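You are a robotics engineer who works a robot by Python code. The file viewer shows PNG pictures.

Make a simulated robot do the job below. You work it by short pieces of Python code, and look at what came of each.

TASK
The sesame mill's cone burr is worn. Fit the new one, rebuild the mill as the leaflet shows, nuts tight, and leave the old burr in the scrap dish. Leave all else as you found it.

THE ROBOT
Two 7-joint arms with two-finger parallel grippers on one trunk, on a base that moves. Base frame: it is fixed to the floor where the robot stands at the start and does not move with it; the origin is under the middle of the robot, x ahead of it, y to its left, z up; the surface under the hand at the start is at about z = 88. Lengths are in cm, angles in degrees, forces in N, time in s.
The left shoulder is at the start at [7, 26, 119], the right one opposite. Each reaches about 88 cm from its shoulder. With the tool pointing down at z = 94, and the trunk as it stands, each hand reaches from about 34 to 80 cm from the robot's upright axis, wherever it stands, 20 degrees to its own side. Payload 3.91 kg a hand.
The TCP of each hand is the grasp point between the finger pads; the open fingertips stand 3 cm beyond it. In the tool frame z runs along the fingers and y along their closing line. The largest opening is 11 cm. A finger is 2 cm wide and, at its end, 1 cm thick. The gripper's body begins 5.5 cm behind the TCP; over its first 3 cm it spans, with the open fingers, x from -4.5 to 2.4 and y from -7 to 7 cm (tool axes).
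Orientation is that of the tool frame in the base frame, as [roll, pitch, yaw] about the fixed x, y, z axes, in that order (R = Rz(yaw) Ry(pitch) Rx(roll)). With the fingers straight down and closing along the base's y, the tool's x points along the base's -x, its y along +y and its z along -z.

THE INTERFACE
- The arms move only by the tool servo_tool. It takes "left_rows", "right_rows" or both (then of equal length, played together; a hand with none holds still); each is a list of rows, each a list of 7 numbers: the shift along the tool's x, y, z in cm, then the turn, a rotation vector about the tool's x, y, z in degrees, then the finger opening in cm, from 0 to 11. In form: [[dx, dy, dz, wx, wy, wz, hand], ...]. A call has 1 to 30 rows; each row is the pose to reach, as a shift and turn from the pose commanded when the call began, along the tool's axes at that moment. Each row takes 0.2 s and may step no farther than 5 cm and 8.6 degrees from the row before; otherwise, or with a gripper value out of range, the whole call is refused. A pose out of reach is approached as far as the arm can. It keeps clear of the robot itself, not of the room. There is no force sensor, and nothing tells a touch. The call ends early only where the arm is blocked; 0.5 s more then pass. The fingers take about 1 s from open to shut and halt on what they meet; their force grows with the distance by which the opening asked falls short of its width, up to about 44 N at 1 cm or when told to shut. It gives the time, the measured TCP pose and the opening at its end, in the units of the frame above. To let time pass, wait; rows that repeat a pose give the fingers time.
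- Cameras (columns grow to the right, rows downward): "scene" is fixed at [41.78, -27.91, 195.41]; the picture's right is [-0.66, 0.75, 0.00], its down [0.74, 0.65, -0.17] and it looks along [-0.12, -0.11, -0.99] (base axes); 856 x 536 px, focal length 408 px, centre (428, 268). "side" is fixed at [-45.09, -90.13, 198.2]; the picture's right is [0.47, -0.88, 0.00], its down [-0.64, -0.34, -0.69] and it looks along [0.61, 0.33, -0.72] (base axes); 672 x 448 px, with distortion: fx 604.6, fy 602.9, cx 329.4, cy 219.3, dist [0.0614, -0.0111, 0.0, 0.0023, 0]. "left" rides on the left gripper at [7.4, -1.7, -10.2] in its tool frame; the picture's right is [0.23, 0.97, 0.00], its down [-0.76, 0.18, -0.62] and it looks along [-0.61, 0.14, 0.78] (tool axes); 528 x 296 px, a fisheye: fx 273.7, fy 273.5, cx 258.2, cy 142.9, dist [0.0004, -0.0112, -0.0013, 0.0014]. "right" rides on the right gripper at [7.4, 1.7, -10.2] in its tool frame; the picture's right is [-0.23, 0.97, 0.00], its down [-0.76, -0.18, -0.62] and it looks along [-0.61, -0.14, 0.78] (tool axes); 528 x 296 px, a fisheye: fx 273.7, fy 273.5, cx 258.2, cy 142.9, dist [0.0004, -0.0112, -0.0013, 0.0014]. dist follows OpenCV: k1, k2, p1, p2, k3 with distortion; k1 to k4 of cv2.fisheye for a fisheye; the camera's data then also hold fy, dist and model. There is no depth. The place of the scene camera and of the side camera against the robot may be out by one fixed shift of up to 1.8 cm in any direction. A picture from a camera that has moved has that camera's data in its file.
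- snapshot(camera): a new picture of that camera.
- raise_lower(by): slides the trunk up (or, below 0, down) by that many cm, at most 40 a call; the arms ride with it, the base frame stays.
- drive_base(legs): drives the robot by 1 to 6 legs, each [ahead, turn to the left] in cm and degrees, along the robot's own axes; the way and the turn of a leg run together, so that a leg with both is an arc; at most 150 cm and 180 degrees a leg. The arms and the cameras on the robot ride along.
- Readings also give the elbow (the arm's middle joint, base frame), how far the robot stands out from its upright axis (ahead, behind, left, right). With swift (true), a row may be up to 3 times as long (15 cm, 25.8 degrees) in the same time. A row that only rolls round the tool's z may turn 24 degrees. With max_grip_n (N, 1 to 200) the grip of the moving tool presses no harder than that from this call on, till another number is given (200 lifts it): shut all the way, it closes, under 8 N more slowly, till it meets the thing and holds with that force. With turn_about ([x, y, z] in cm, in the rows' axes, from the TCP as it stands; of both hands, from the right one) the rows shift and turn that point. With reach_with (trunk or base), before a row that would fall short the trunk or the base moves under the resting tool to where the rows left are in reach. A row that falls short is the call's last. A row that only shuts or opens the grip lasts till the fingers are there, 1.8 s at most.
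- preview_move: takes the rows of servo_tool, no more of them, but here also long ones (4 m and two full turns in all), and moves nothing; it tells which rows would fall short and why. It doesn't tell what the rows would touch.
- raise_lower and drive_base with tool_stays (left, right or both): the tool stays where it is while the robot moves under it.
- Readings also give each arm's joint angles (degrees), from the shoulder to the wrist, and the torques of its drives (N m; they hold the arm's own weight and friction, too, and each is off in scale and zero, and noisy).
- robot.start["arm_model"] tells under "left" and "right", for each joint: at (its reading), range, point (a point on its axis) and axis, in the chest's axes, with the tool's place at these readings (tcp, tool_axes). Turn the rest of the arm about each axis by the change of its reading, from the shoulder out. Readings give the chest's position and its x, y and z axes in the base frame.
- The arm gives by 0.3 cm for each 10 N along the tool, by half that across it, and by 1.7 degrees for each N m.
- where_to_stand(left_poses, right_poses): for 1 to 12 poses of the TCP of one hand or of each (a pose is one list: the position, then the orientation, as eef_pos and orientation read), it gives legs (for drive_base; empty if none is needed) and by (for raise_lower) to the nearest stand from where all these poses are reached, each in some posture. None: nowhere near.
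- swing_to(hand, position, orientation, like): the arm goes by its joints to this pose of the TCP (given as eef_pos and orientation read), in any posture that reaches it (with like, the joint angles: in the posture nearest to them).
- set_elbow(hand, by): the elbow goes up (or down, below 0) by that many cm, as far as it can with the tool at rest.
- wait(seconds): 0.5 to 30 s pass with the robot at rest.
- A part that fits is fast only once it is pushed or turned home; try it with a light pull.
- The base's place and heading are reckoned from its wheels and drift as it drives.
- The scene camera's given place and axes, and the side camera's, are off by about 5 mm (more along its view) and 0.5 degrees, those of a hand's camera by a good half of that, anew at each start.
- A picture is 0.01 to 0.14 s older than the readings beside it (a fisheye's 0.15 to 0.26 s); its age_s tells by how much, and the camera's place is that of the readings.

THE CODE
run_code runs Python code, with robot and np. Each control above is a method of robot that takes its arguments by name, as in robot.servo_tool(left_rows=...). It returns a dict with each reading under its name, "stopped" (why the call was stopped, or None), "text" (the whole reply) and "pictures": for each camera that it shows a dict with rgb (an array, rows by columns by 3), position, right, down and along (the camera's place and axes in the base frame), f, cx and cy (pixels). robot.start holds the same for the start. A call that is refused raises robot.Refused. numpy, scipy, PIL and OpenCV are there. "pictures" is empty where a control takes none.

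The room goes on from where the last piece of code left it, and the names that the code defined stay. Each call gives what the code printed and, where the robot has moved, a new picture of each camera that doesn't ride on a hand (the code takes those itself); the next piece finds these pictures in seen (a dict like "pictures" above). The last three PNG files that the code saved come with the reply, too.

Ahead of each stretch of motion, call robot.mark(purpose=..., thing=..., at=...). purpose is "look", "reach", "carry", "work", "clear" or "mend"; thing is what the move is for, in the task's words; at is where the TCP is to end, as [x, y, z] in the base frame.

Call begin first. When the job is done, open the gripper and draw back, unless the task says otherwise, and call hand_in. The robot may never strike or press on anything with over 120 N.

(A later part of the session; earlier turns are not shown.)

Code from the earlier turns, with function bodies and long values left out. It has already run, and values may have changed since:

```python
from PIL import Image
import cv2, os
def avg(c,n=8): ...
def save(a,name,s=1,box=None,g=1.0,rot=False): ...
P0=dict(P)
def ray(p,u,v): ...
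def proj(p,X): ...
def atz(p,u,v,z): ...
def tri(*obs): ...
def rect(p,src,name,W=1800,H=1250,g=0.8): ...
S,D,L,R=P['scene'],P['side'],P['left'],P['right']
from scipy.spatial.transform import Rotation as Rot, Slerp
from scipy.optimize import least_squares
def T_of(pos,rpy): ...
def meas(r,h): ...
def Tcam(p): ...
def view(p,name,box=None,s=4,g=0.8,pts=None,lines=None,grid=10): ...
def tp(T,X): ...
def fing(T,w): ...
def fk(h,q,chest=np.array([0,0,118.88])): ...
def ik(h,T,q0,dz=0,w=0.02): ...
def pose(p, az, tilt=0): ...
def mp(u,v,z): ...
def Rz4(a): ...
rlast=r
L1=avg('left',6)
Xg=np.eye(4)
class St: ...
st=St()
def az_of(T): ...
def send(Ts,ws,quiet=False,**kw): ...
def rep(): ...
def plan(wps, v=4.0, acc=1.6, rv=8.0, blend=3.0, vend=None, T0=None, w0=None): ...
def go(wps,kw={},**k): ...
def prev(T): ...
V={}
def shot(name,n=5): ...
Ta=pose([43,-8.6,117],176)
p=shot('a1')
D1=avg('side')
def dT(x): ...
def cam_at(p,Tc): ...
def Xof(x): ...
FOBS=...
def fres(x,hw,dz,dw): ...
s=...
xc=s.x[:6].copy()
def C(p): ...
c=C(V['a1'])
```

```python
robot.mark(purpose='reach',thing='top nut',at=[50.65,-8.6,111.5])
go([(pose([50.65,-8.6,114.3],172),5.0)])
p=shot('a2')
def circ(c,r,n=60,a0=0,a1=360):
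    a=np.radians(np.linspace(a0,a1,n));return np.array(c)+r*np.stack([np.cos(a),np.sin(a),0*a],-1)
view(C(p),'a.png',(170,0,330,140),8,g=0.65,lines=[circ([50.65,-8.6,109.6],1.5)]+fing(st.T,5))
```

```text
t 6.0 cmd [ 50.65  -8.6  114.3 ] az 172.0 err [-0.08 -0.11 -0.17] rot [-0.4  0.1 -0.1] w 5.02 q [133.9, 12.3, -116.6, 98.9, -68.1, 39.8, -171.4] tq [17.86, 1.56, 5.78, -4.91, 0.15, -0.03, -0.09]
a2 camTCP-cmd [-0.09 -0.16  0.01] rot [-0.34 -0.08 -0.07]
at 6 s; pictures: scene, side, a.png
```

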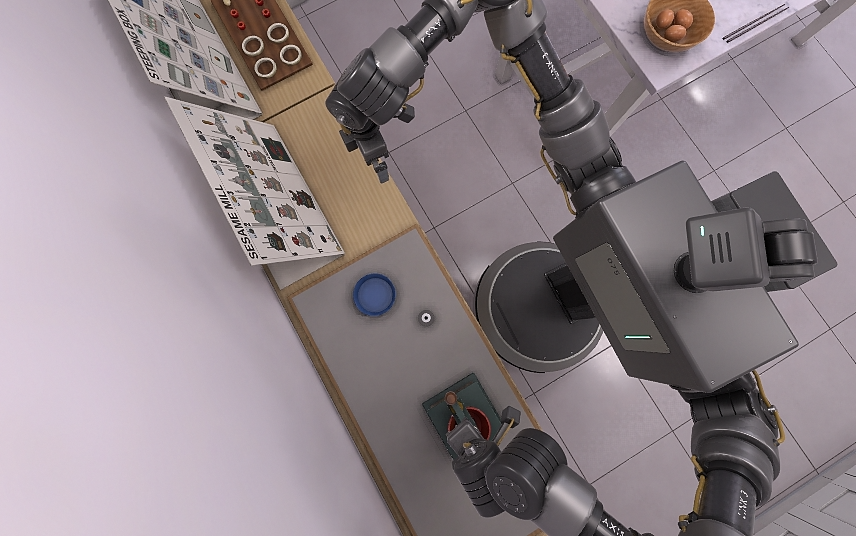

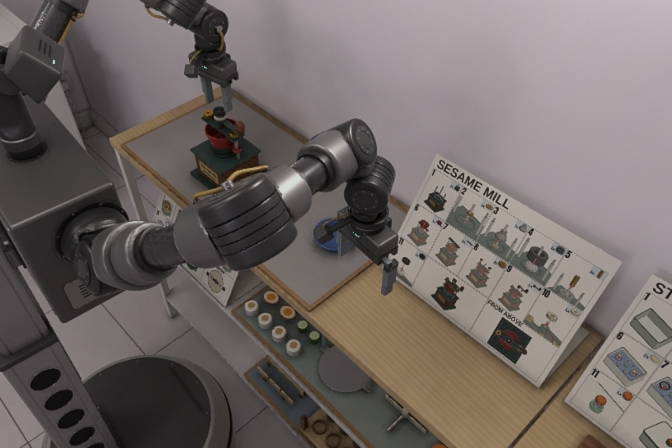

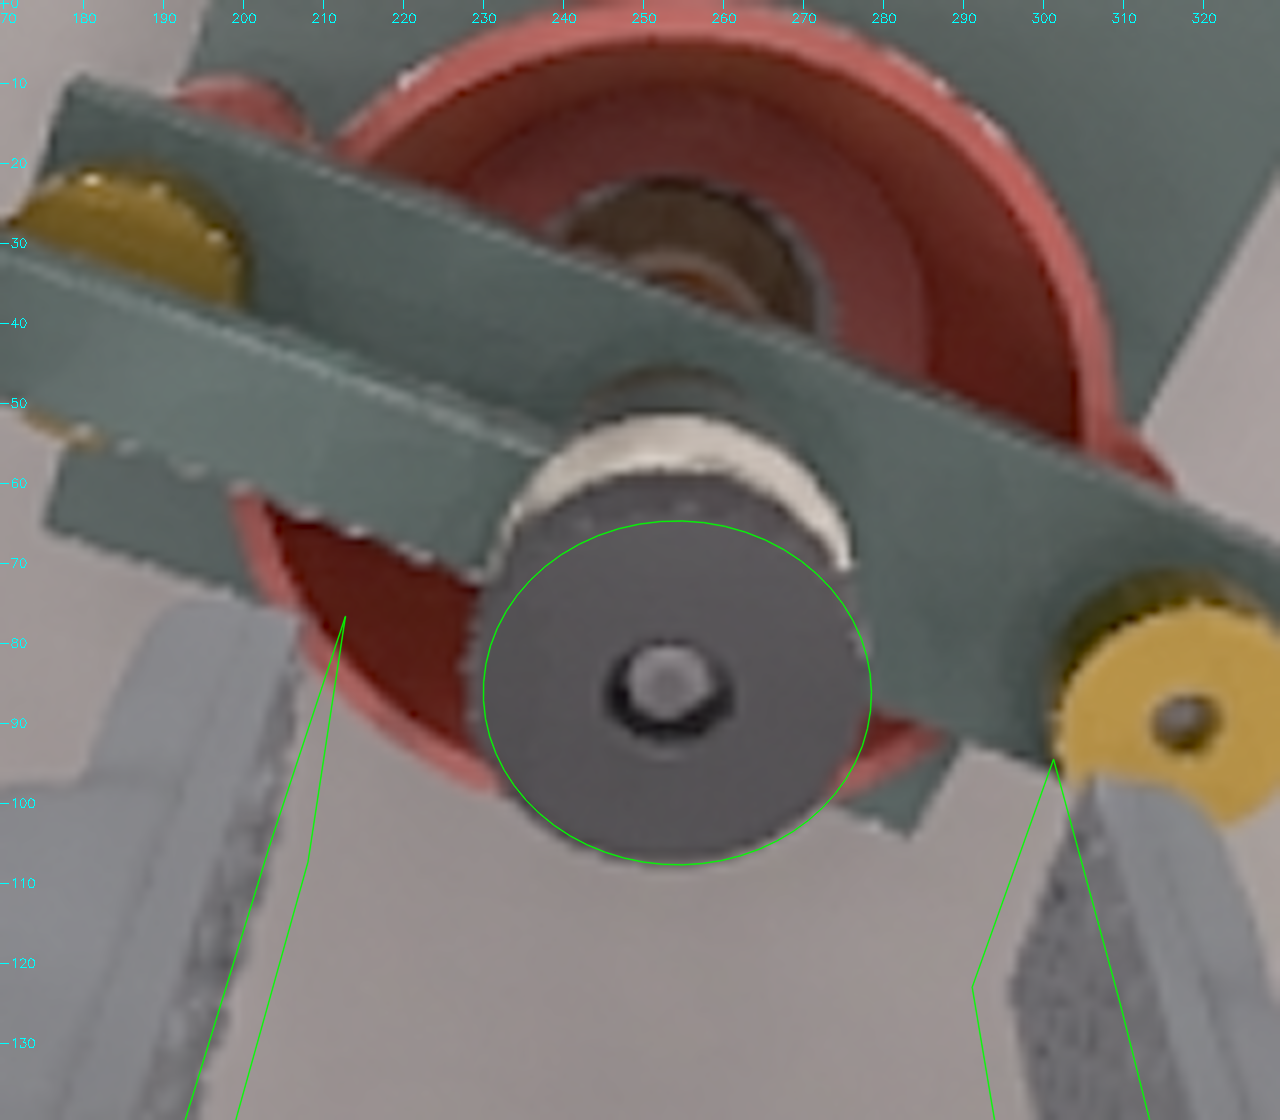

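```python
p2=robot.snapshot(camera='left');print(p2['text'],p2['pictures']['left']['age_s'],p2['pictures']['left']['position'],V['a2']['position'])
p=shot('a2b')
print(np.abs(p['rgb']-V['a2']['rgb']).mean())
view(C(p),'a.png',(150,0,380,200),6,g=0.65,lines=[circ([50.65,-8.6,109.6],1.5)]+fing(st.T,5))
view(C(V['a1']),'b.png',(150,0,380,200),6,g=0.65,lines=[circ([50.65,-8.6,109.6],1.5)]+fing(V['a1']['Tcmd'],7))
```

```text
taken 0.244 [ 42.97  -9.48 124.49] [ 42.97  -9.48 124.49]
a2b camTCP-cmd [-0.09 -0.16  0.01] rot [-0.34 -0.08 -0.07]
0.7767676767676768
at 6 s; pictures: a.png, b.png
```

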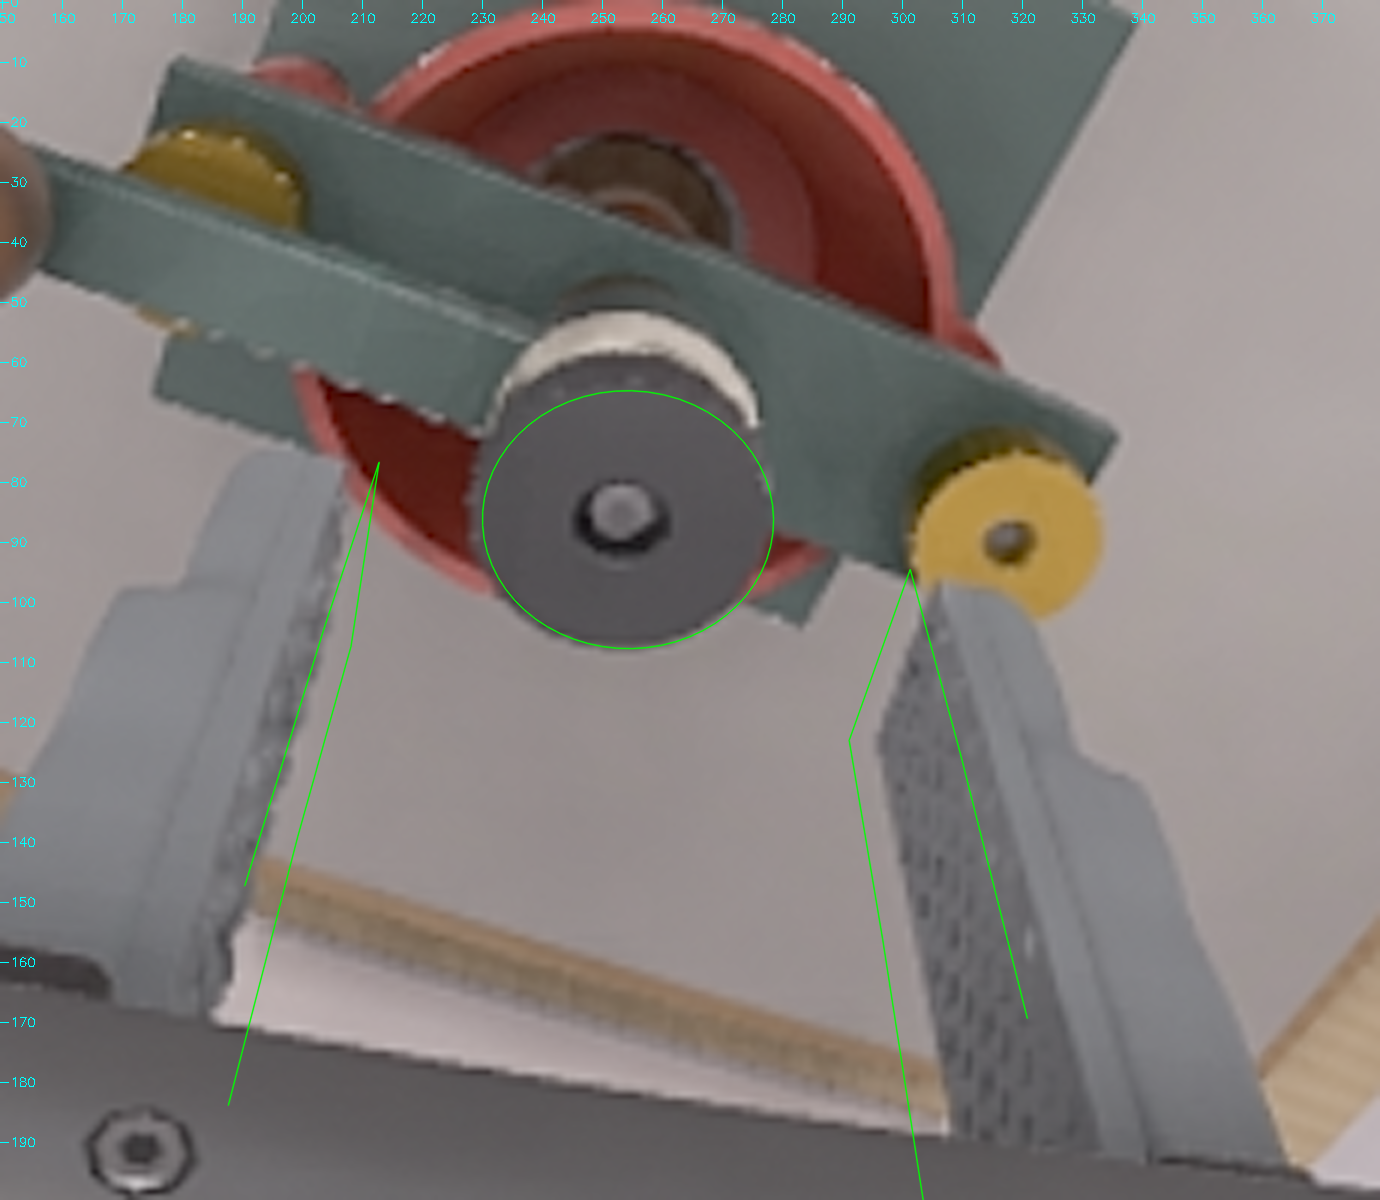

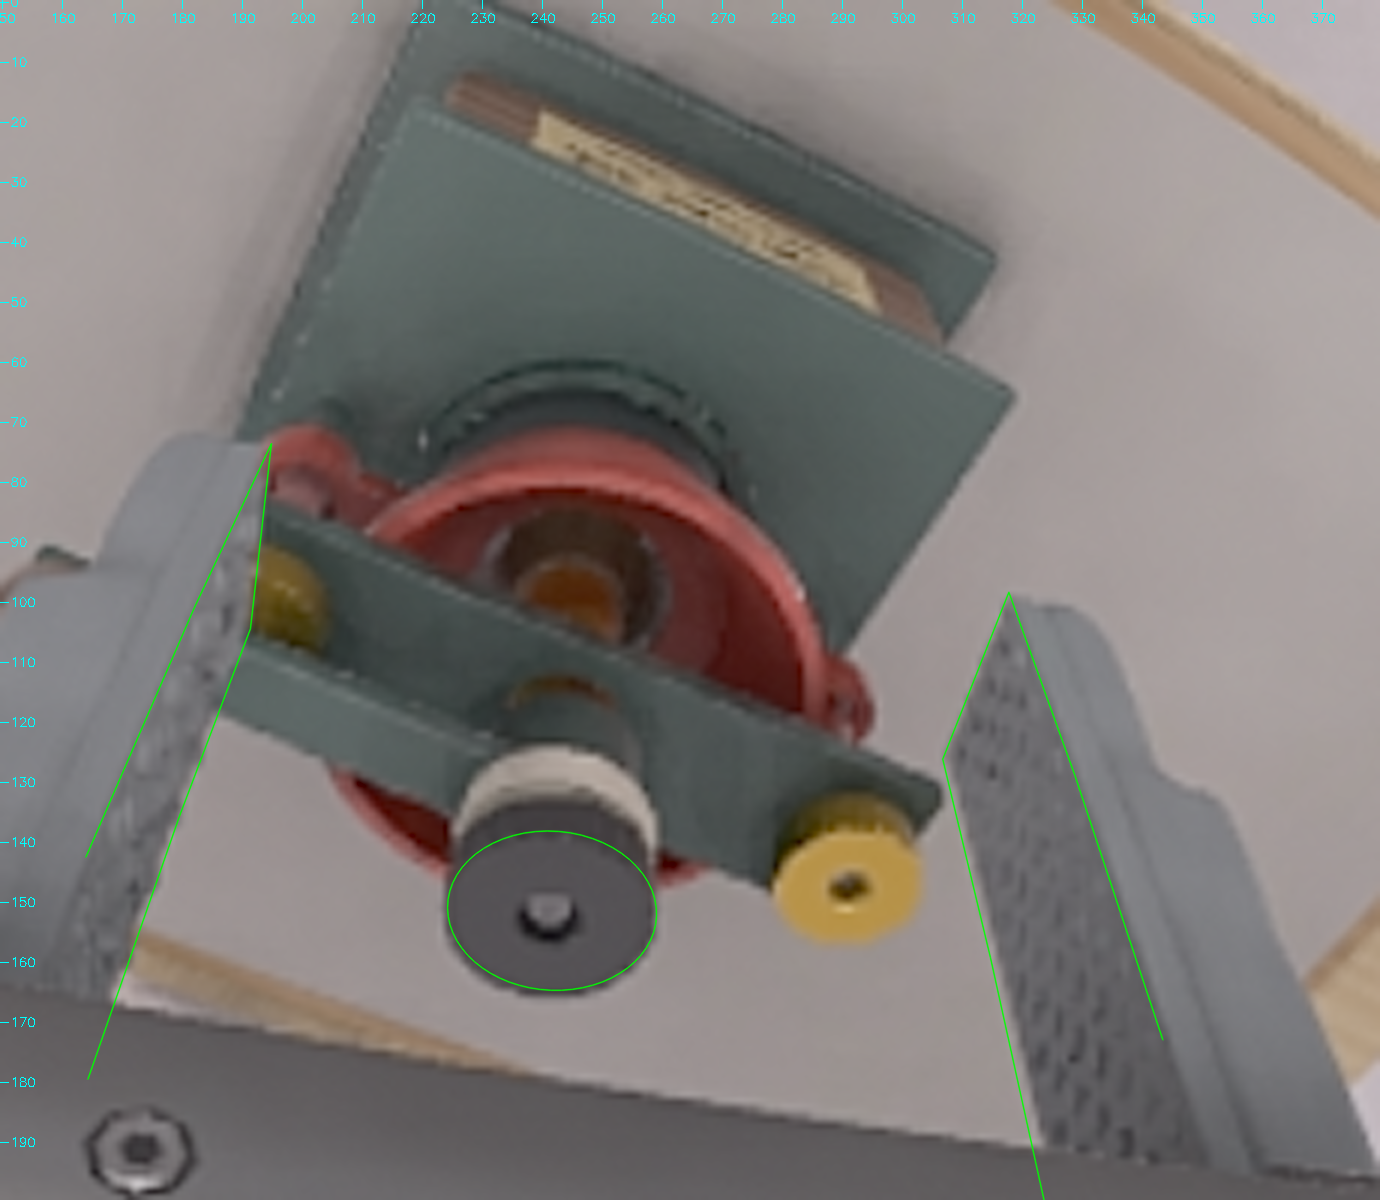

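```python
from scipy.ndimage import map_coordinates, gaussian_filter
def edges(c,curve,half=2.5,thr=3,sig=0.6):
    q=proj(c,curve);t=np.gradient(q,axis=0);n=np.stack([t[:,1],-t[:,0]],-1);n/=np.linalg.norm(n,axis=1)[:,None]
    im=np.stack([gaussian_filter(255*(c['rgb'][...,k]/255)**0.7,sig) for k in range(3)],-1)
    d=np.arange(-half-.5,half+.51,0.1);out=[]
    for i in range(len(q)):
        xy=q[i]+d[:,None]*n[i]
        if xy.min()<0 or xy[:,0].max()>im.shape[1]-1 or xy[:,1].max()>im.shape[0]-1: continue
        x0,y0=np.maximum(xy.min(0).astype(int)-4,0);sub=im[y0:y0+int(2*half)+12,x0:x0+int(2*half)+12]
        pr=np.stack([map_coordinates(sub[...,k],[xy[:,1]-y0,xy[:,0]-x0],order=3,mode='nearest') for k in range(3)],-1)
        g=np.linalg.norm(pr[10:]-pr[:-10],axis=1);j=g.argmax()
        if 0<j<len(g)-1 and g[j]>thr: out.append(q[i]+d[j+5]*n[i])
    return np.array(out).reshape(-1,2)
def rays(c,E):
    m=c.get('model');K=np.array([[c['f'],0,c['cx']],[0,c.get('fy',c['f']),c['cy']],[0,0,1.]]);E=np.array(E,float).reshape(-1,1,2)
    if m=='fisheye': xy=cv2.fisheye.undistortPoints(E,K,np.array(c['dist'],float))[:,0]
    elif m=='radial': xy=cv2.undistortPoints(E,K,np.array(c['dist'],float))[:,0]
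    else: xy=(E[:,0]-[c['cx'],c['cy']])/c['f']
    return xy[:,:1]*c['right']+xy[:,1:]*c['down']+c['along']
def onz(c,E,z):
    d=rays(c,E);return c['position']+d*((z-c['position'][2])/d[:,2])[:,None]
def fitc(obs,x0,free=(0,1,2,3),half=2.5,it=2,thr=3):
    # obs: list of (cam,[(a0,a1),...]); x=(x,y,z,r)
    x=np.array(x0,float);free=list(free)
    for k in range(it):
        Es=[np.vstack([edges(c,circ(x[:3],x[3],max(5,int(abs(b-a)/4)),a,b),half if k==0 else 1.5,thr) for a,b in arcs]) for c,arcs in obs]
        def f(y):
            z=x.copy();z[free]=y
            return np.concatenate([np.linalg.norm(onz(c,E,z[2])[:,:2]-z[:2],axis=1)-z[3] for (c,_),E in zip(obs,Es)])
        s=least_squares(f,x[free],loss='soft_l1',f_scale=0.02);x[free]=s.x
    return x,len(s.fun),float(np.median(np.abs(s.fun)).round(3))
np.set_printoptions(precision=3,suppress=True)
c1,c2=C(V['a1']),C(V['a2'])
nt=fitc([(c1,[(-90,90)]),(c2,[(-90,90)])],[50.65,-8.63,109.55,1.55]);print('nut top',nt)
x=nt[0]
for c in (c1,c2):
    print(fitc([(c,[(-90,90)])],x,free=(0,1,3)))
    print('nut bottom',fitc([(c,[(130,230)])],[x[0],x[1],108.7,x[3]],free=(2,)))
    print('washer bottom',fitc([(c,[(130,230)])],[x[0],x[1],107.6,x[3]],free=(2,)))
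ls=[circ(x[:3],x[3]),circ([x[0],x[1],108.6],x[3],30,100,260),circ([x[0],x[1],107.6],x[3],30,100,260)]
view(c1,'a.png',(210,100,280,175),14,g=0.55,lines=ls)
view(c2,'b.png',(220,40,290,115),14,g=0.55,lines=ls)
```

```text
nut top (array([ 50.403,  -8.673, 110.037,   1.499]), 89, 0.018)
(array([ 50.418,  -8.647, 110.037,   1.487]), 45, 0.01)
nut bottom (array([ 50.403,  -8.673, 108.857,   1.499]), 13, 0.016)
washer bottom (array([ 50.403,  -8.673, 107.952,   1.499]), 25, 0.016)
(array([ 50.39 ,  -8.699, 110.037,   1.513]), 44, 0.007)
nut bottom (array([ 50.403,  -8.673, 109.148,   1.499]), 25, 0.009)
washer bottom (array([ 50.403,  -8.673, 107.984,   1.499]), 25, 0.013)
at 6 s; pictures: a.png, b.png
```

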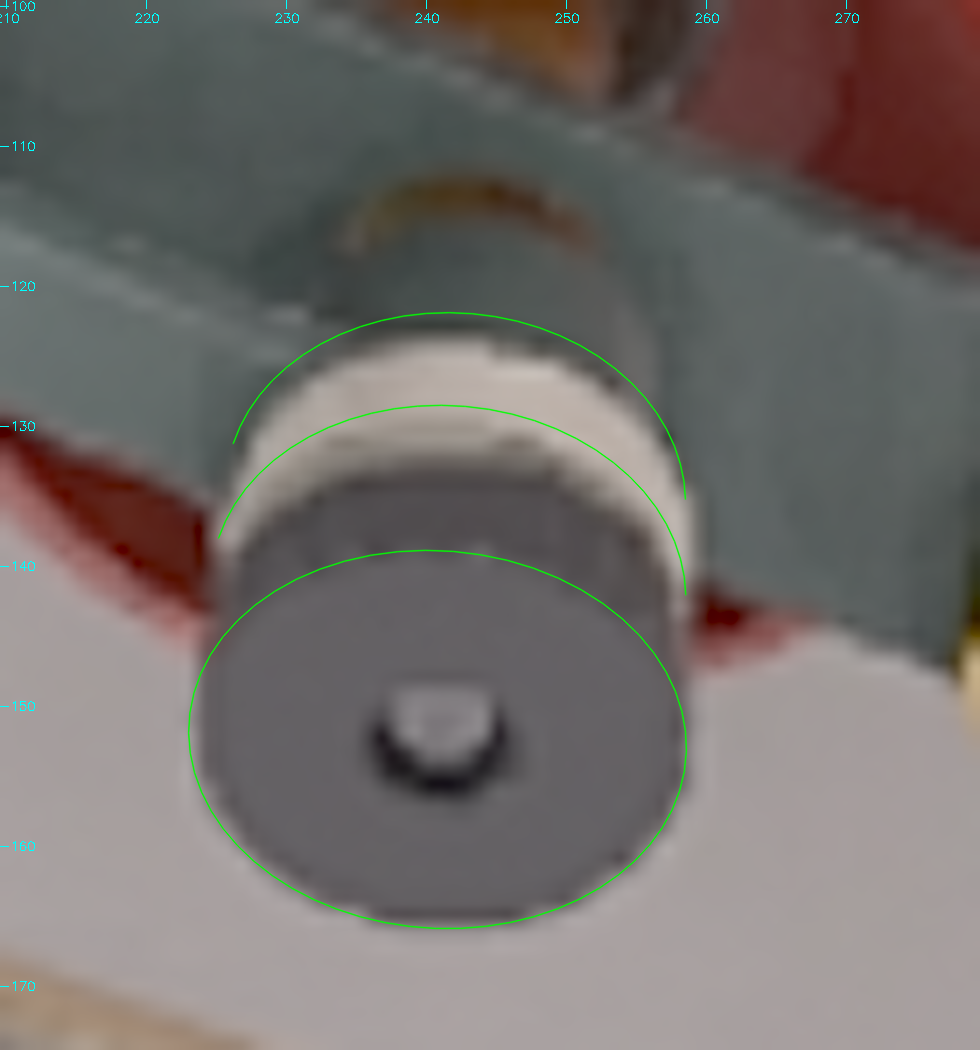

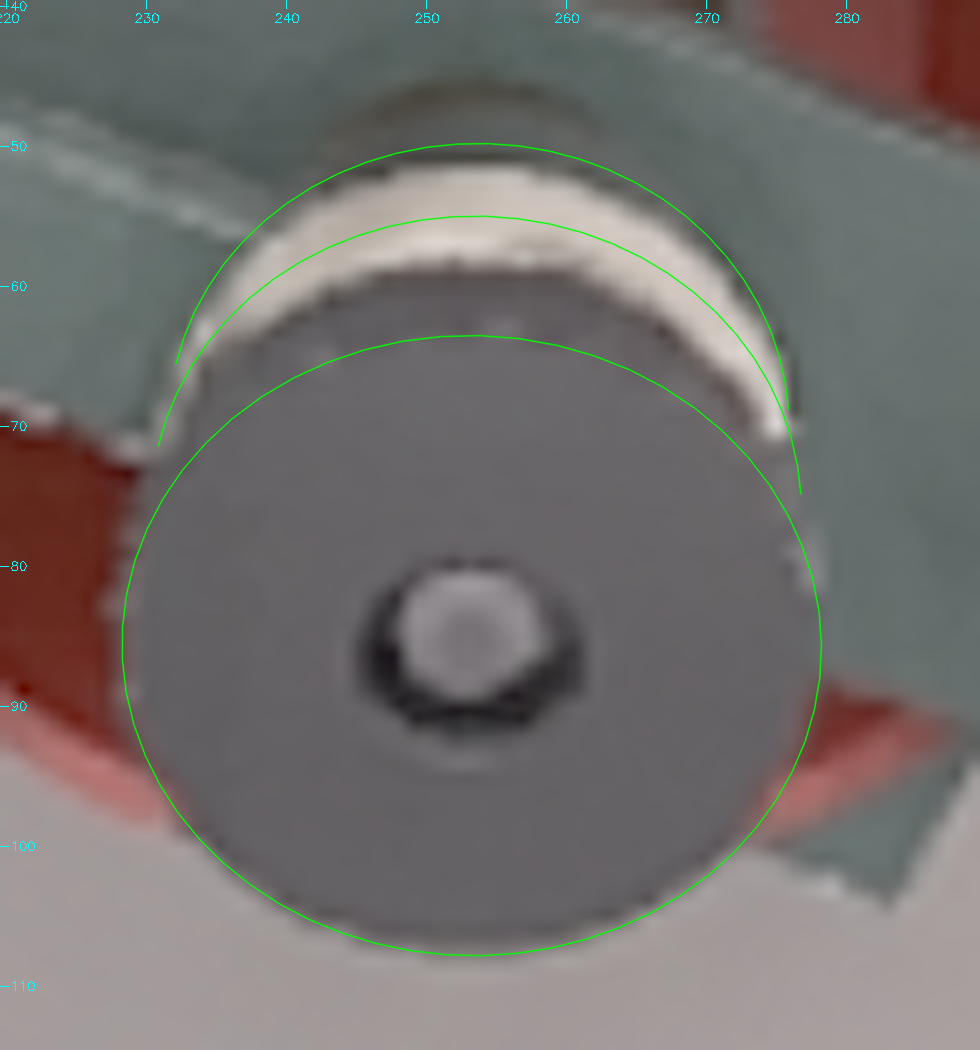

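```python
go([(pose([50.48,-8.65,112.1],176),4.0)],acc=0.8)
p=shot('a3');c3=C(p)
x=nt[0]
print(fitc([(c3,[(-60,60)])],x,free=(0,1,3)))
print(fitc([(c1,[(-90,90)]),(c2,[(-90,90)]),(c3,[(-60,60)])],x))
ls=[circ(x[:3],x[3]),circ([x[0],x[1],109.0],x[3],30,100,260),circ([x[0],x[1],108],x[3],30,100,260)]
view(c3,'a.png',(190,50,320,160),10,g=0.55,lines=ls+fing(st.T,4))
```

```text
t 7.6 cmd [ 50.48  -8.65 112.1 ] az 176.0 err [-0.04 -0.04 -0.12] rot [-0.199 -0.301  0.299] w 4.01 q [131.4, 12.9, -115.8, 101.1, -67.3, 36.3, -165.4] tq [17.84, 1.97, 6.18, -4.82, 0.11, -0.08, -0.1]
a3 camTCP-cmd [-0.078  0.02  -0.078] rot [-0.1   -0.375  0.172]
(array([ 50.388,  -8.56 , 110.037,   1.464]), 30, 0.007)
(array([ 50.378,  -8.667, 110.058,   1.501]), 111, 0.02)
at 8 s; pictures: scene, side, a.png
```

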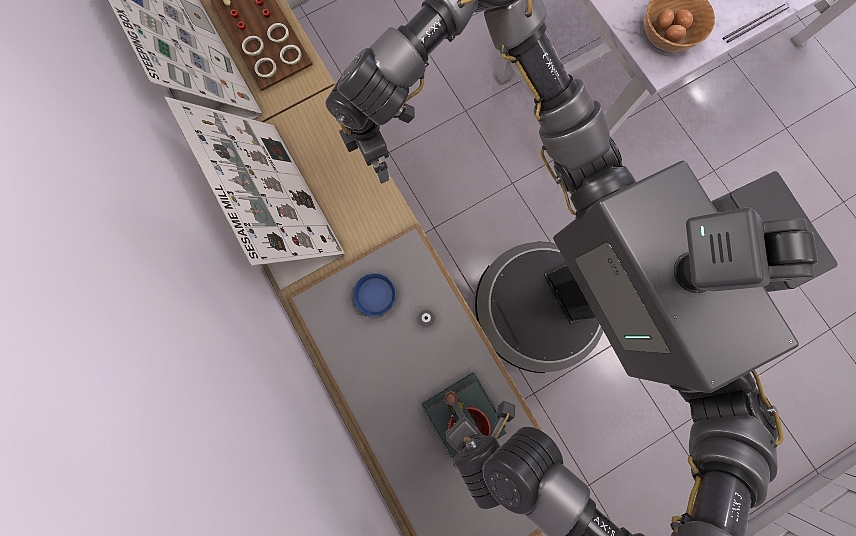

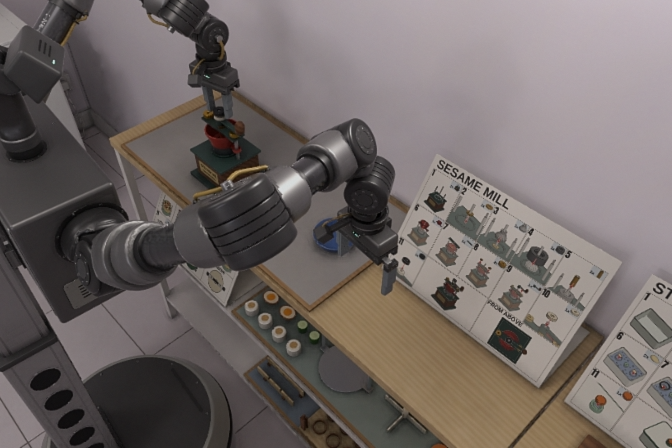

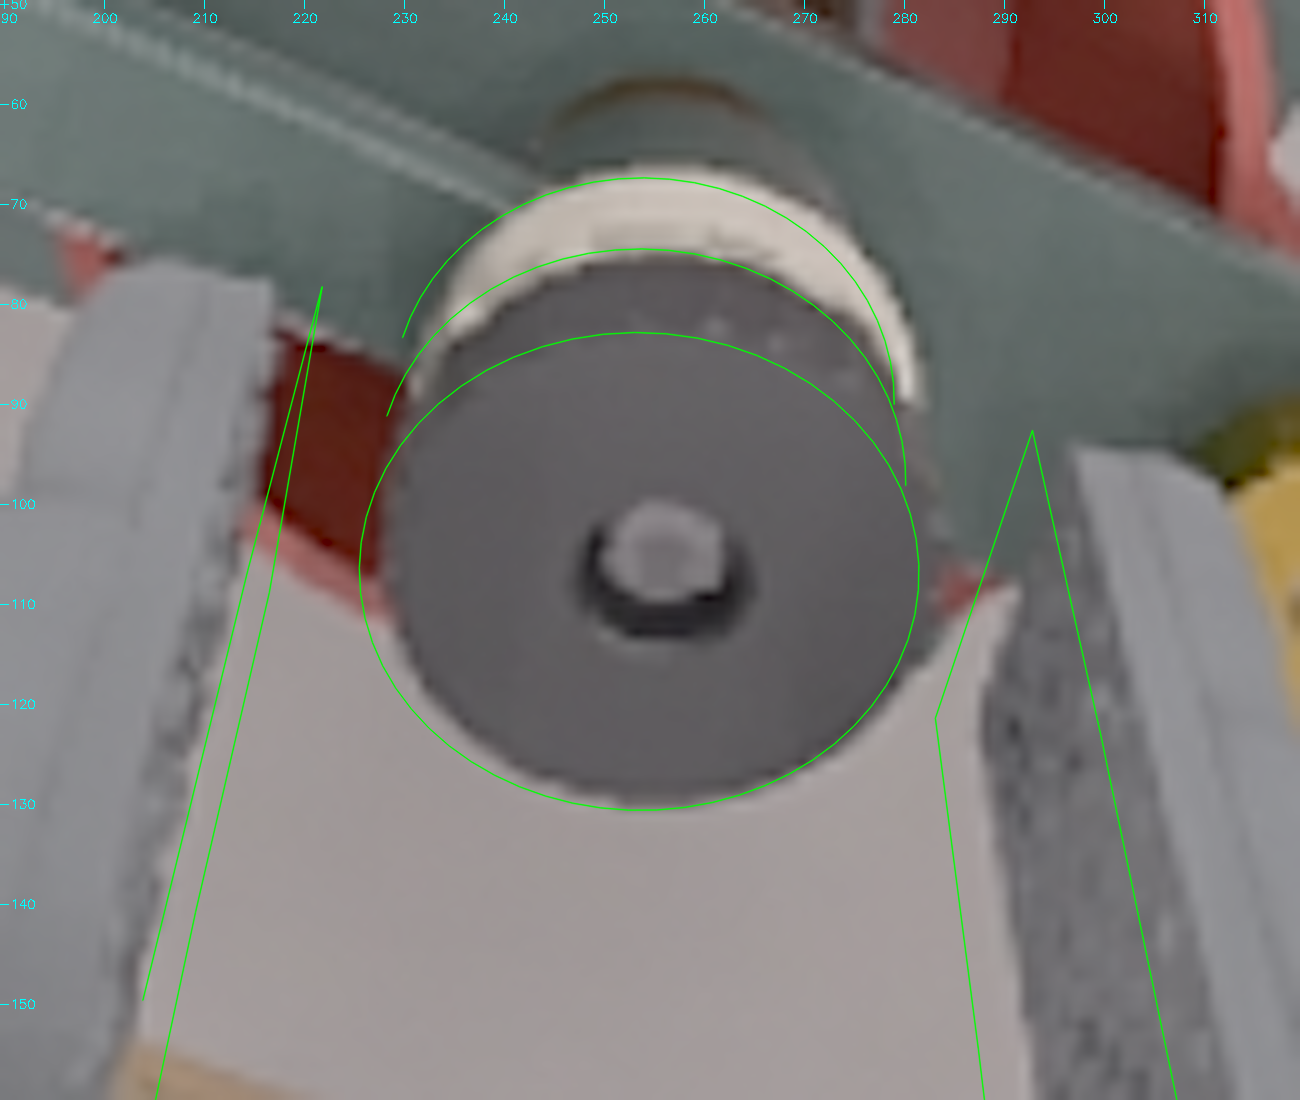

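```python
def Test(p,wm=0.35):
    A=Tcam(p)@np.linalg.inv(Xg);T=np.eye(4)
    T[:3,:3]=Rot.from_matrix([A[:3,:3],p['Tm'][:3,:3]]).mean([1-wm,wm]).as_matrix()
    T[:3,3]=(1-wm)*A[:3,3]+wm*(p['Tm'][:3,3]+[0,0,0.1]);return T
def C(p): return cam_at(p,Test(p)@Xof(xc))
V['L1']['Tm']=meas(rlast,'left')
c1,c2,c3=C(V['a1']),C(V['a2']),C(V['a3'])
x=fitc([(c1,[(-90,90)]),(c2,[(-90,90)]),(c3,[(-60,60)])],nt[0]);print(x);x=x[0]
for c,a in ((c1,90),(c2,90),(c3,60)): print(fitc([(c,[(-a,a)])],x,free=(0,1,3)))
print(Test(V['a3'])[:3,3])
print('hole',tri((c1,241.0,152.3),(c2,253.1,86.0),(c3,256.0,107.3)))
print('brass',tri((c1,291.0,147.4),(c2,317.7,89.6)))
print('bridge corner',tri((c1,306.5,131.7),(c2,336,72.5)))
D1=avg('side')
view(D1,'a.png',(190,80,255,135),16,g=0.65,lines=fing(st.T,4)+[circ(x[:3],x[3])])
```

```text
(array([ 50.166,  -8.72 , 110.25 ,   1.501]), 98, 0.024)
(array([ 50.194,  -8.696, 110.25 ,   1.477]), 45, 0.01)
(array([ 50.189,  -8.819, 110.25 ,   1.489]), 44, 0.008)
(array([ 50.185,  -8.578, 110.25 ,   1.425]), 30, 0.009)
[ 50.415  -8.651 112.042]
hole (array([ 50.133,  -8.69 , 110.257]), [0.03, 0.12, 0.13])
brass (array([ 51.875,  -3.726, 106.547]), [0.07, 0.07])
bridge corner (array([ 51.038,  -2.003, 104.68 ]), [0.02, 0.02])
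at 8 s; pictures: a.png
```

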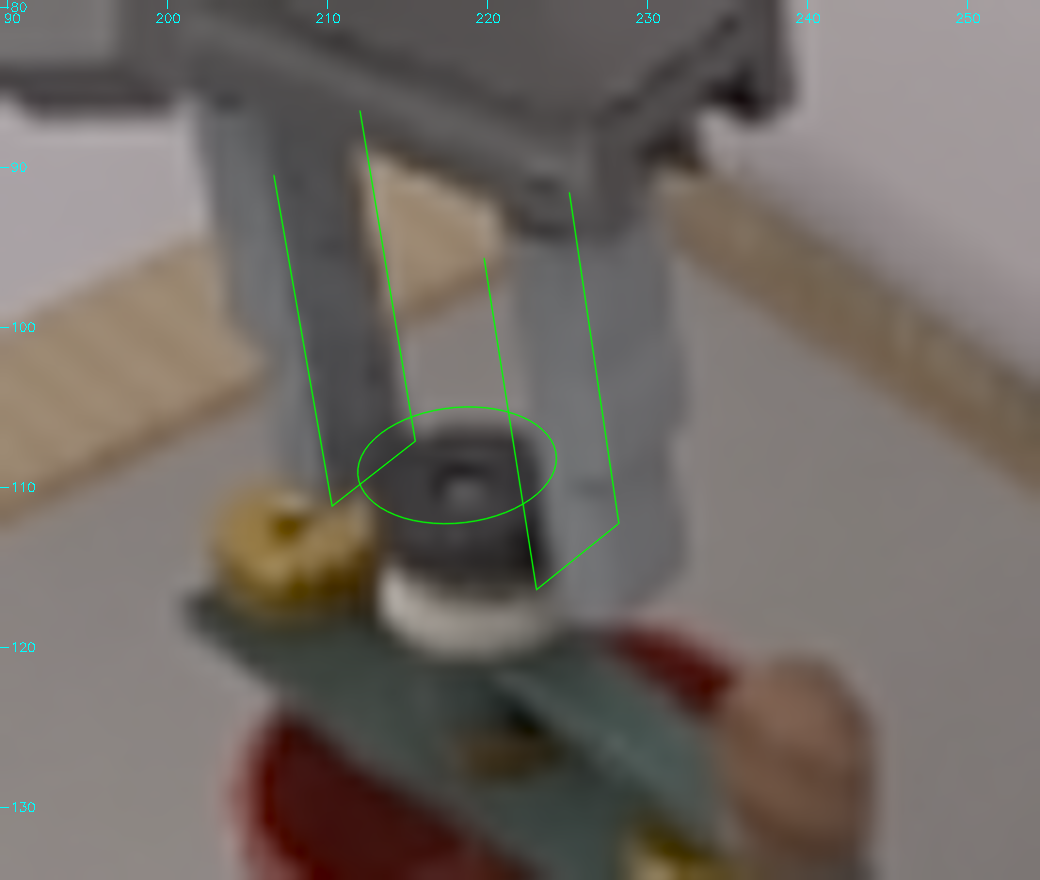

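```python
robot.mark(purpose='reach',thing='top nut',at=[50.44,-8.6,112.1])
send([pose([50.44,-8.6,112.1],176)],[3.7],quiet=True)
send([st.T.copy()],[0.0],max_grip_n=30)
p=shot('a4');c4=C(p)
def Cc(p): return cam_at(p,p['Tcmd']@Xof(xc))
c4=Cc(p)
x=np.array([50.42,-8.6,109.95,1.5])
print(fitc([(c4,[(-50,50)])],x,free=(0,1)))
view(c4,'a.png',(190,50,320,160),10,g=0.55,lines=[circ(x[:3],x[3])]+fing(st.T,p['w']))
```

```text
t 10.0 cmd [ 50.44  -8.6  112.1 ] az 176.0 err [ 0.01 -0.02 -0.09] rot [-0.6   -0.201  0.099] w 2.81 q [131.4, 12.7, -115.9, 101.1, -67.5, 36.4, -165.2] tq [19.79, 1.51, 6.5, -6.05, 0.24, -0.11, -0.23]
a4 camTCP-cmd [-0.078 -0.077 -0.185] rot [-0.42  -0.327 -0.101]
(array([ 50.49 ,  -8.575, 109.95 ,   1.5  ]), 25, 0.008)
at 10 s; pictures: scene, side, a.png
```

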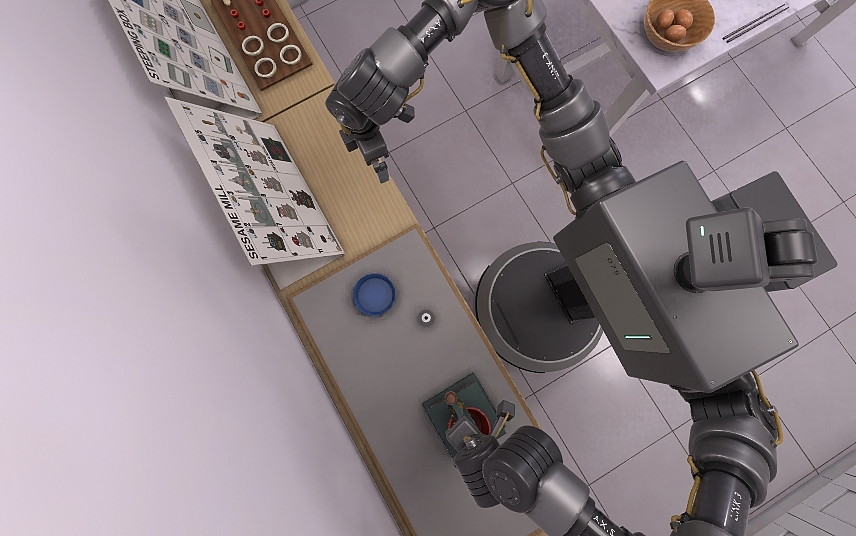

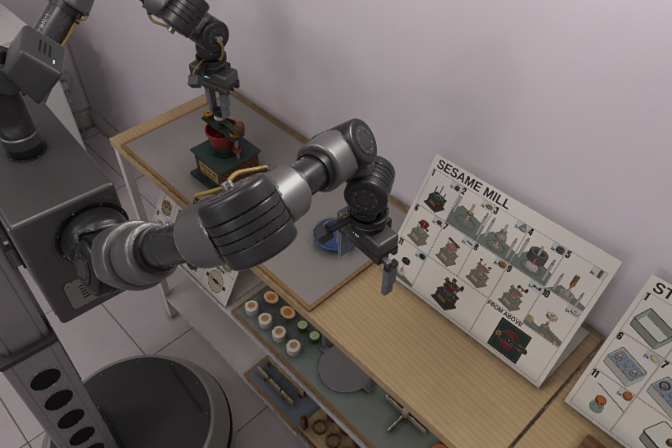

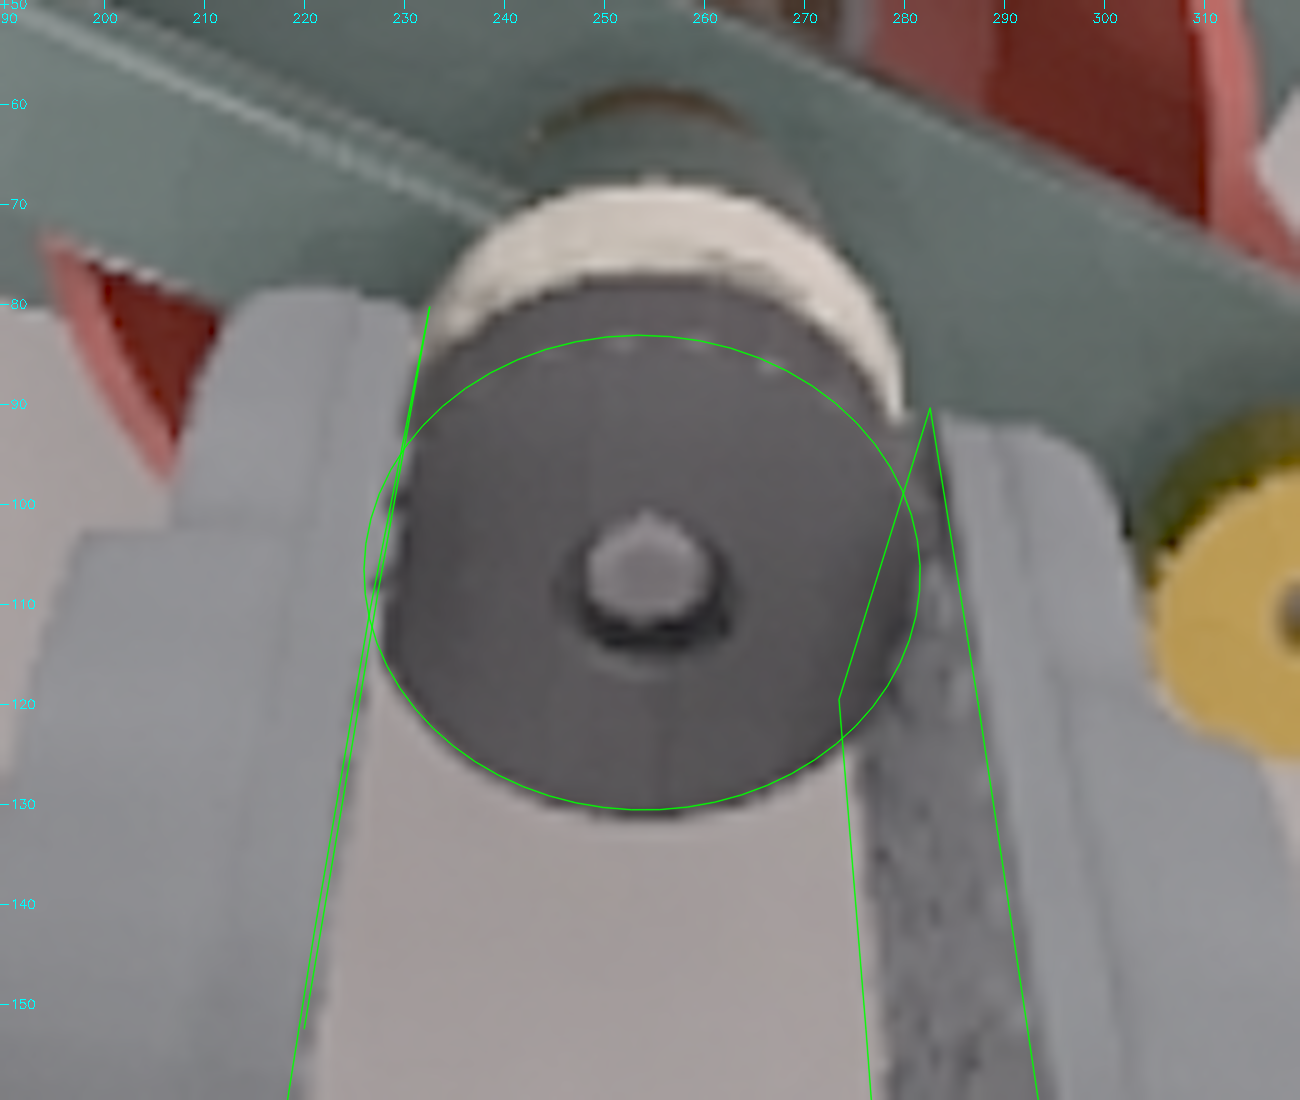

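```python
def roll(deg,dz=0.0,step=20,ease=(5,10,15),w=None,**kw):
    # deg>0: anticlockwise seen from above; dz: rise in cm
    sg=np.sign(deg);tot=abs(deg);e=[x for x in ease if x<step]
    while 2*sum(e)>tot and e: e=e[:-1]
    rest=tot-2*sum(e);n=int(np.ceil(rest/step-1e-9));steps=e+([rest/n]*n if n>0 else [])+e[::-1]
    a=np.cumsum(steps);a=a*tot/a[-1]
    Ts=[st.T@dT([0,0,-dz*x/tot,0,0,-sg*x]) for x in a]
    return send(Ts,[st.w if w is None else w]*len(Ts),**kw)
robot.mark(purpose='work',thing='top nut: unscrew',at=[50.46,-8.6,112.15])
try:
    roll(90,0.05,step=15,ease=(4,8,12))
except robot.Refused as e: print('refused',e)
p=shot('a5');c5=Cc(p)
print(fitc([(c5,[(40,140)])],x,free=(0,1)))
view(c5,'a.png',(140,0,380,170),6,g=0.55,lines=[circ(x[:3],x[3])]+fing(st.T,p['w']))
S2=avg('scene')
a=np.hstack([view(P0['scene'],None,(405,360,525,480),6),view(S2,None,(405,360,525,480),6)]);Image.fromarray(a).save('b.png')
```

```text
t 12.2 cmd [ 50.44  -8.6  112.15] az -94.0 err [-0.08  0.16 -0.16] rot [-0.  -0.3 -0.1] w 2.81 q [129.3, 13.7, -112.3, 100.8, -71.3, 35.2, -76.1] tq [20.66, 1.33, 8.67, -7.23, 0.95, -0.99, -0.07]
a5 camTCP-cmd [-0.249  0.151 -0.062] rot [ 0.089 -0.317 -0.222]
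(array([ 50.433,  -8.564, 109.95 ,   1.5  ]), 23, 0.013)
at 12 s; pictures: scene, side, a.png, b.png
```

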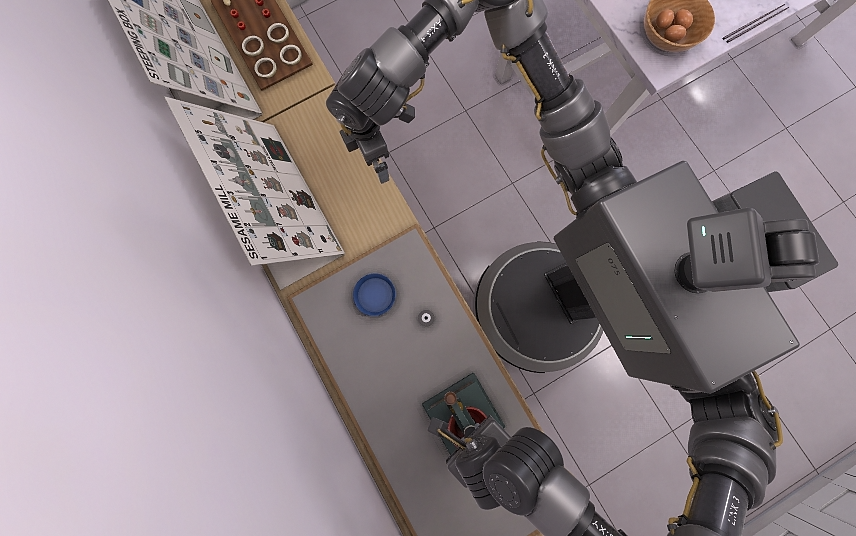

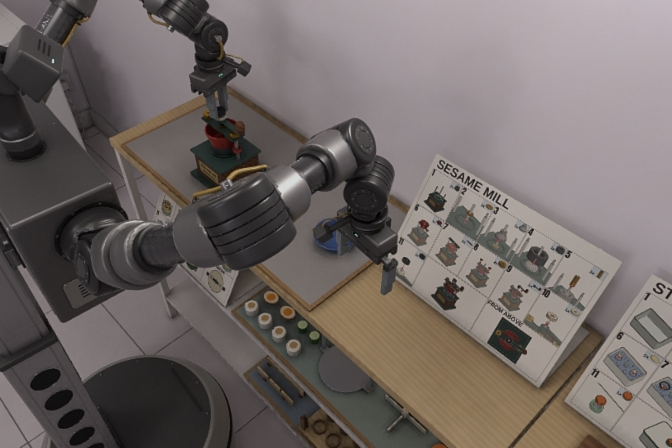

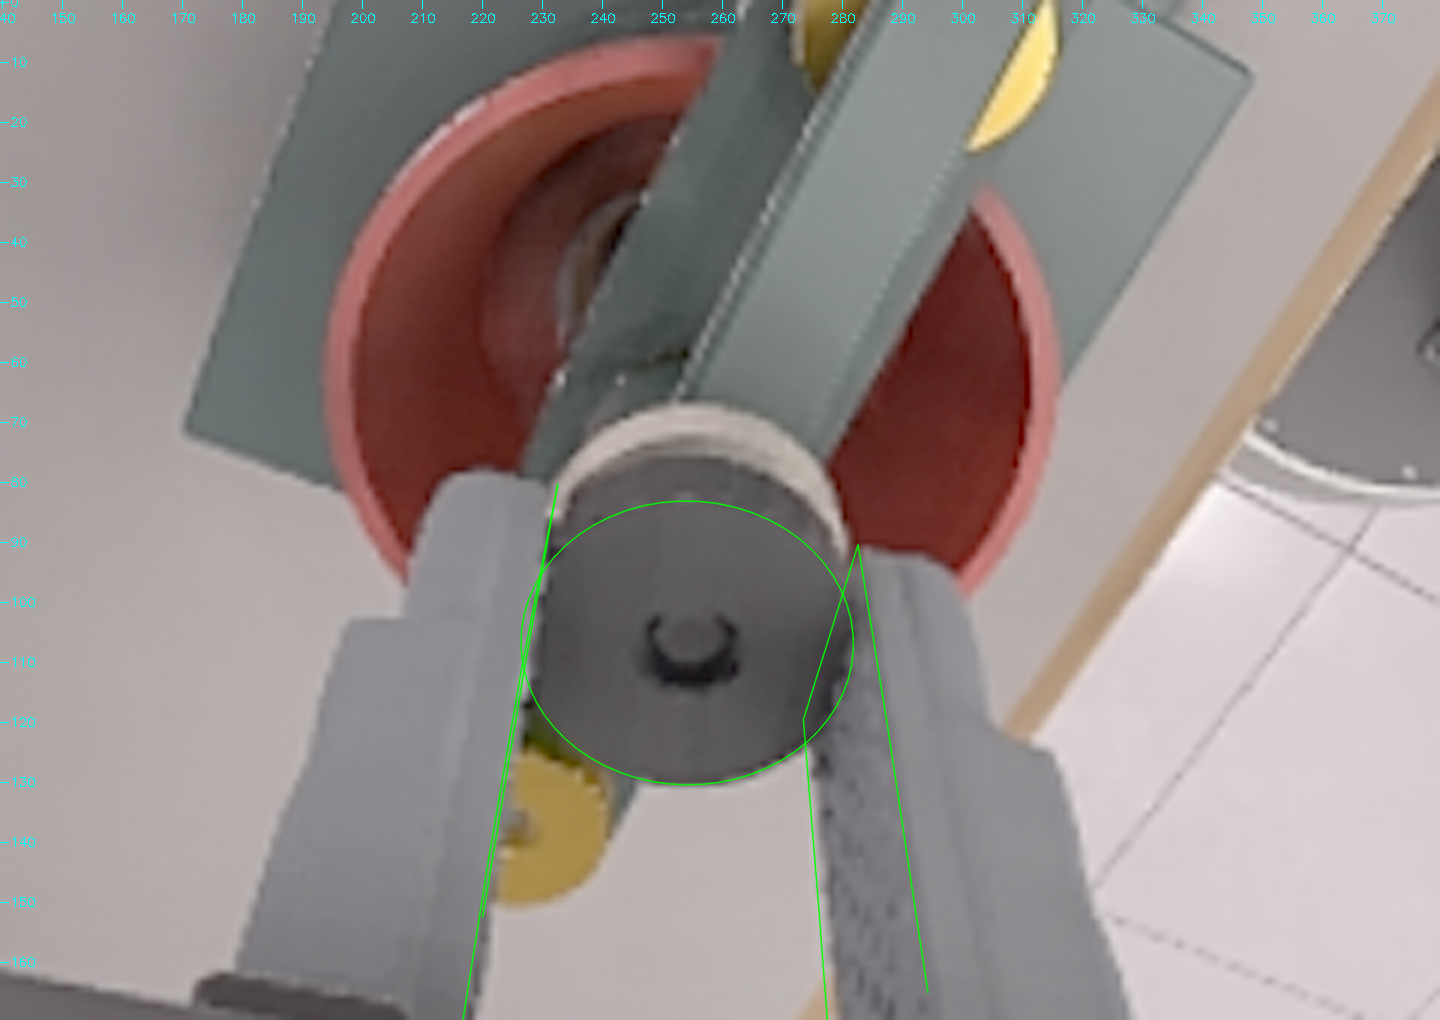

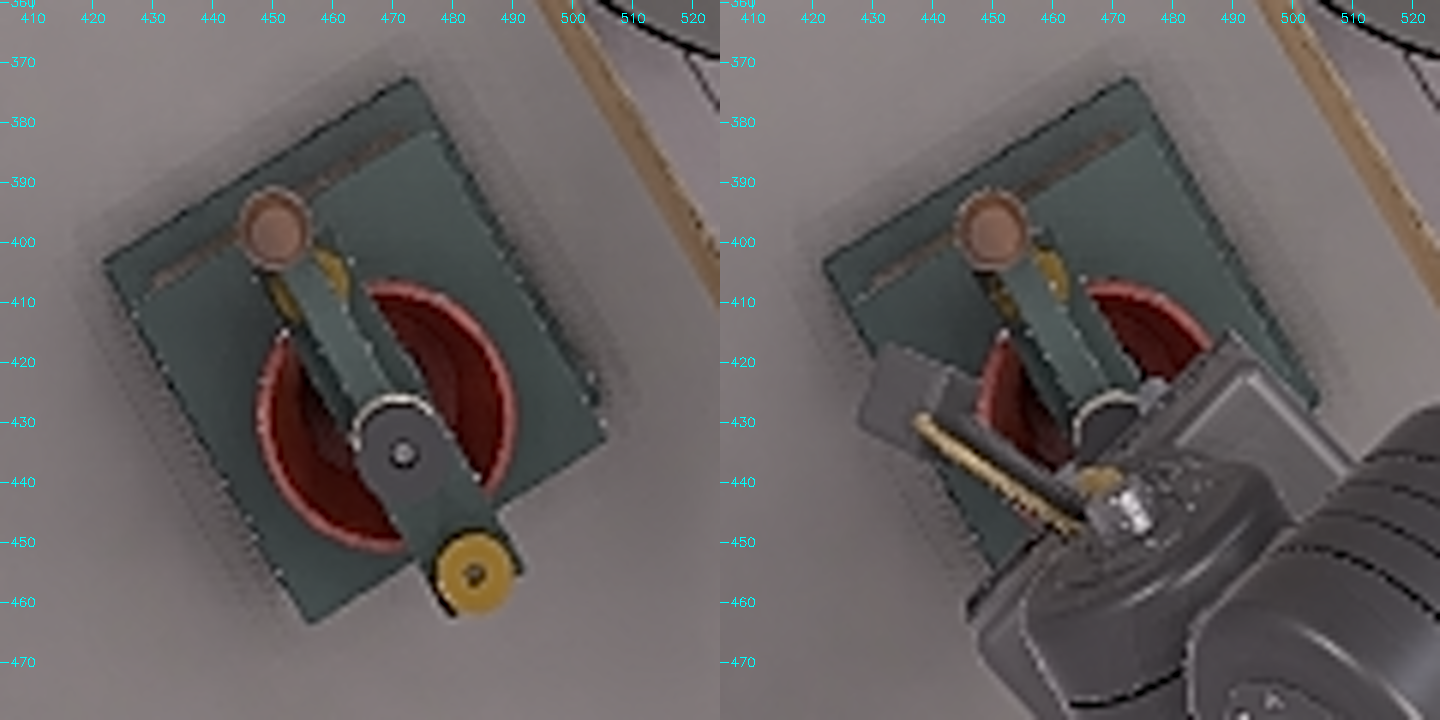

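```python
def mframe(m):
    a=np.radians(m['th']);u=np.array([np.cos(a),np.sin(a),0]);v=np.array([-u[1],u[0],0]);return np.array([m['x'],m['y'],0]),u,v
def MP(m,u,v,z):
    o,U,W=mframe(m);return o+np.multiply.outer(u,U)+np.multiply.outer(v,W)+np.multiply.outer(z,[0,0,1.])
def seg(a,b,n=40): return np.linspace(a,b,n)
CUR={
 'plF':lambda m:seg(MP(m,-m['a'],-m['a']+.5,m['zp']),MP(m,-m['a'],m['a']-.5,m['zp'])),
 'plB':lambda m:seg(MP(m,m['a'],-m['a']+.5,m['zp']),MP(m,m['a'],m['a']-.5,m['zp'])),
 'plL':lambda m:seg(MP(m,-m['a']+.5,m['a'],m['zp']),MP(m,m['a']-.5,m['a'],m['zp'])),
 'plR':lambda m:seg(MP(m,-m['a']+.5,-m['a'],m['zp']),MP(m,m['a']-.5,-m['a'],m['zp'])),
 'brF':lambda m:seg(MP(m,-m['bw'],-m['bl'],m['zb']),MP(m,-m['bw'],m['bl'],m['zb'])),
 'brB':lambda m:seg(MP(m,m['bw'],-m['bl'],m['zb']),MP(m,m['bw'],m['bl'],m['zb'])),
 'brL':lambda m:seg(MP(m,-m['bw'],m['bl'],m['zb']),MP(m,m['bw'],m['bl'],m['zb'])),
 'brR':lambda m:seg(MP(m,-m['bw'],-m['bl'],m['zb']),MP(m,m['bw'],-m['bl'],m['zb'])),
 'rim':lambda m:circ([m['x'],m['y'],m['zh']],m['rh'],73),
 'nut':lambda m:circ([m['x'],m['y'],m['zn']],1.5,73),
 'nL':lambda m:circ(MP(m,0,m['d'],m['zk']),m['rk'],73),
}
m=dict(x=50.3,y=-8.62,th=-18.6,a=6.6,zp=97.3,bw=1.7,bl=6.7,zb=104.9,zh=103.2,rh=4.55,zn=110.1,d=5.3,zk=106.3,rk=1.3)
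ims=[view(C(V[k]),None,(140,0,380,170),4,g=0.55,lines=[f(m) for f in CUR.values()]) for k in ['a1','a2','a4','a5']]
Image.fromarray(np.vstack([np.hstack(ims[:2]),np.hstack(ims[2:])])).save('a.png')
view(V['a5'],'b.png',s=3,grid=20)
```

```text
at 12 s; pictures: a.png, b.png
```

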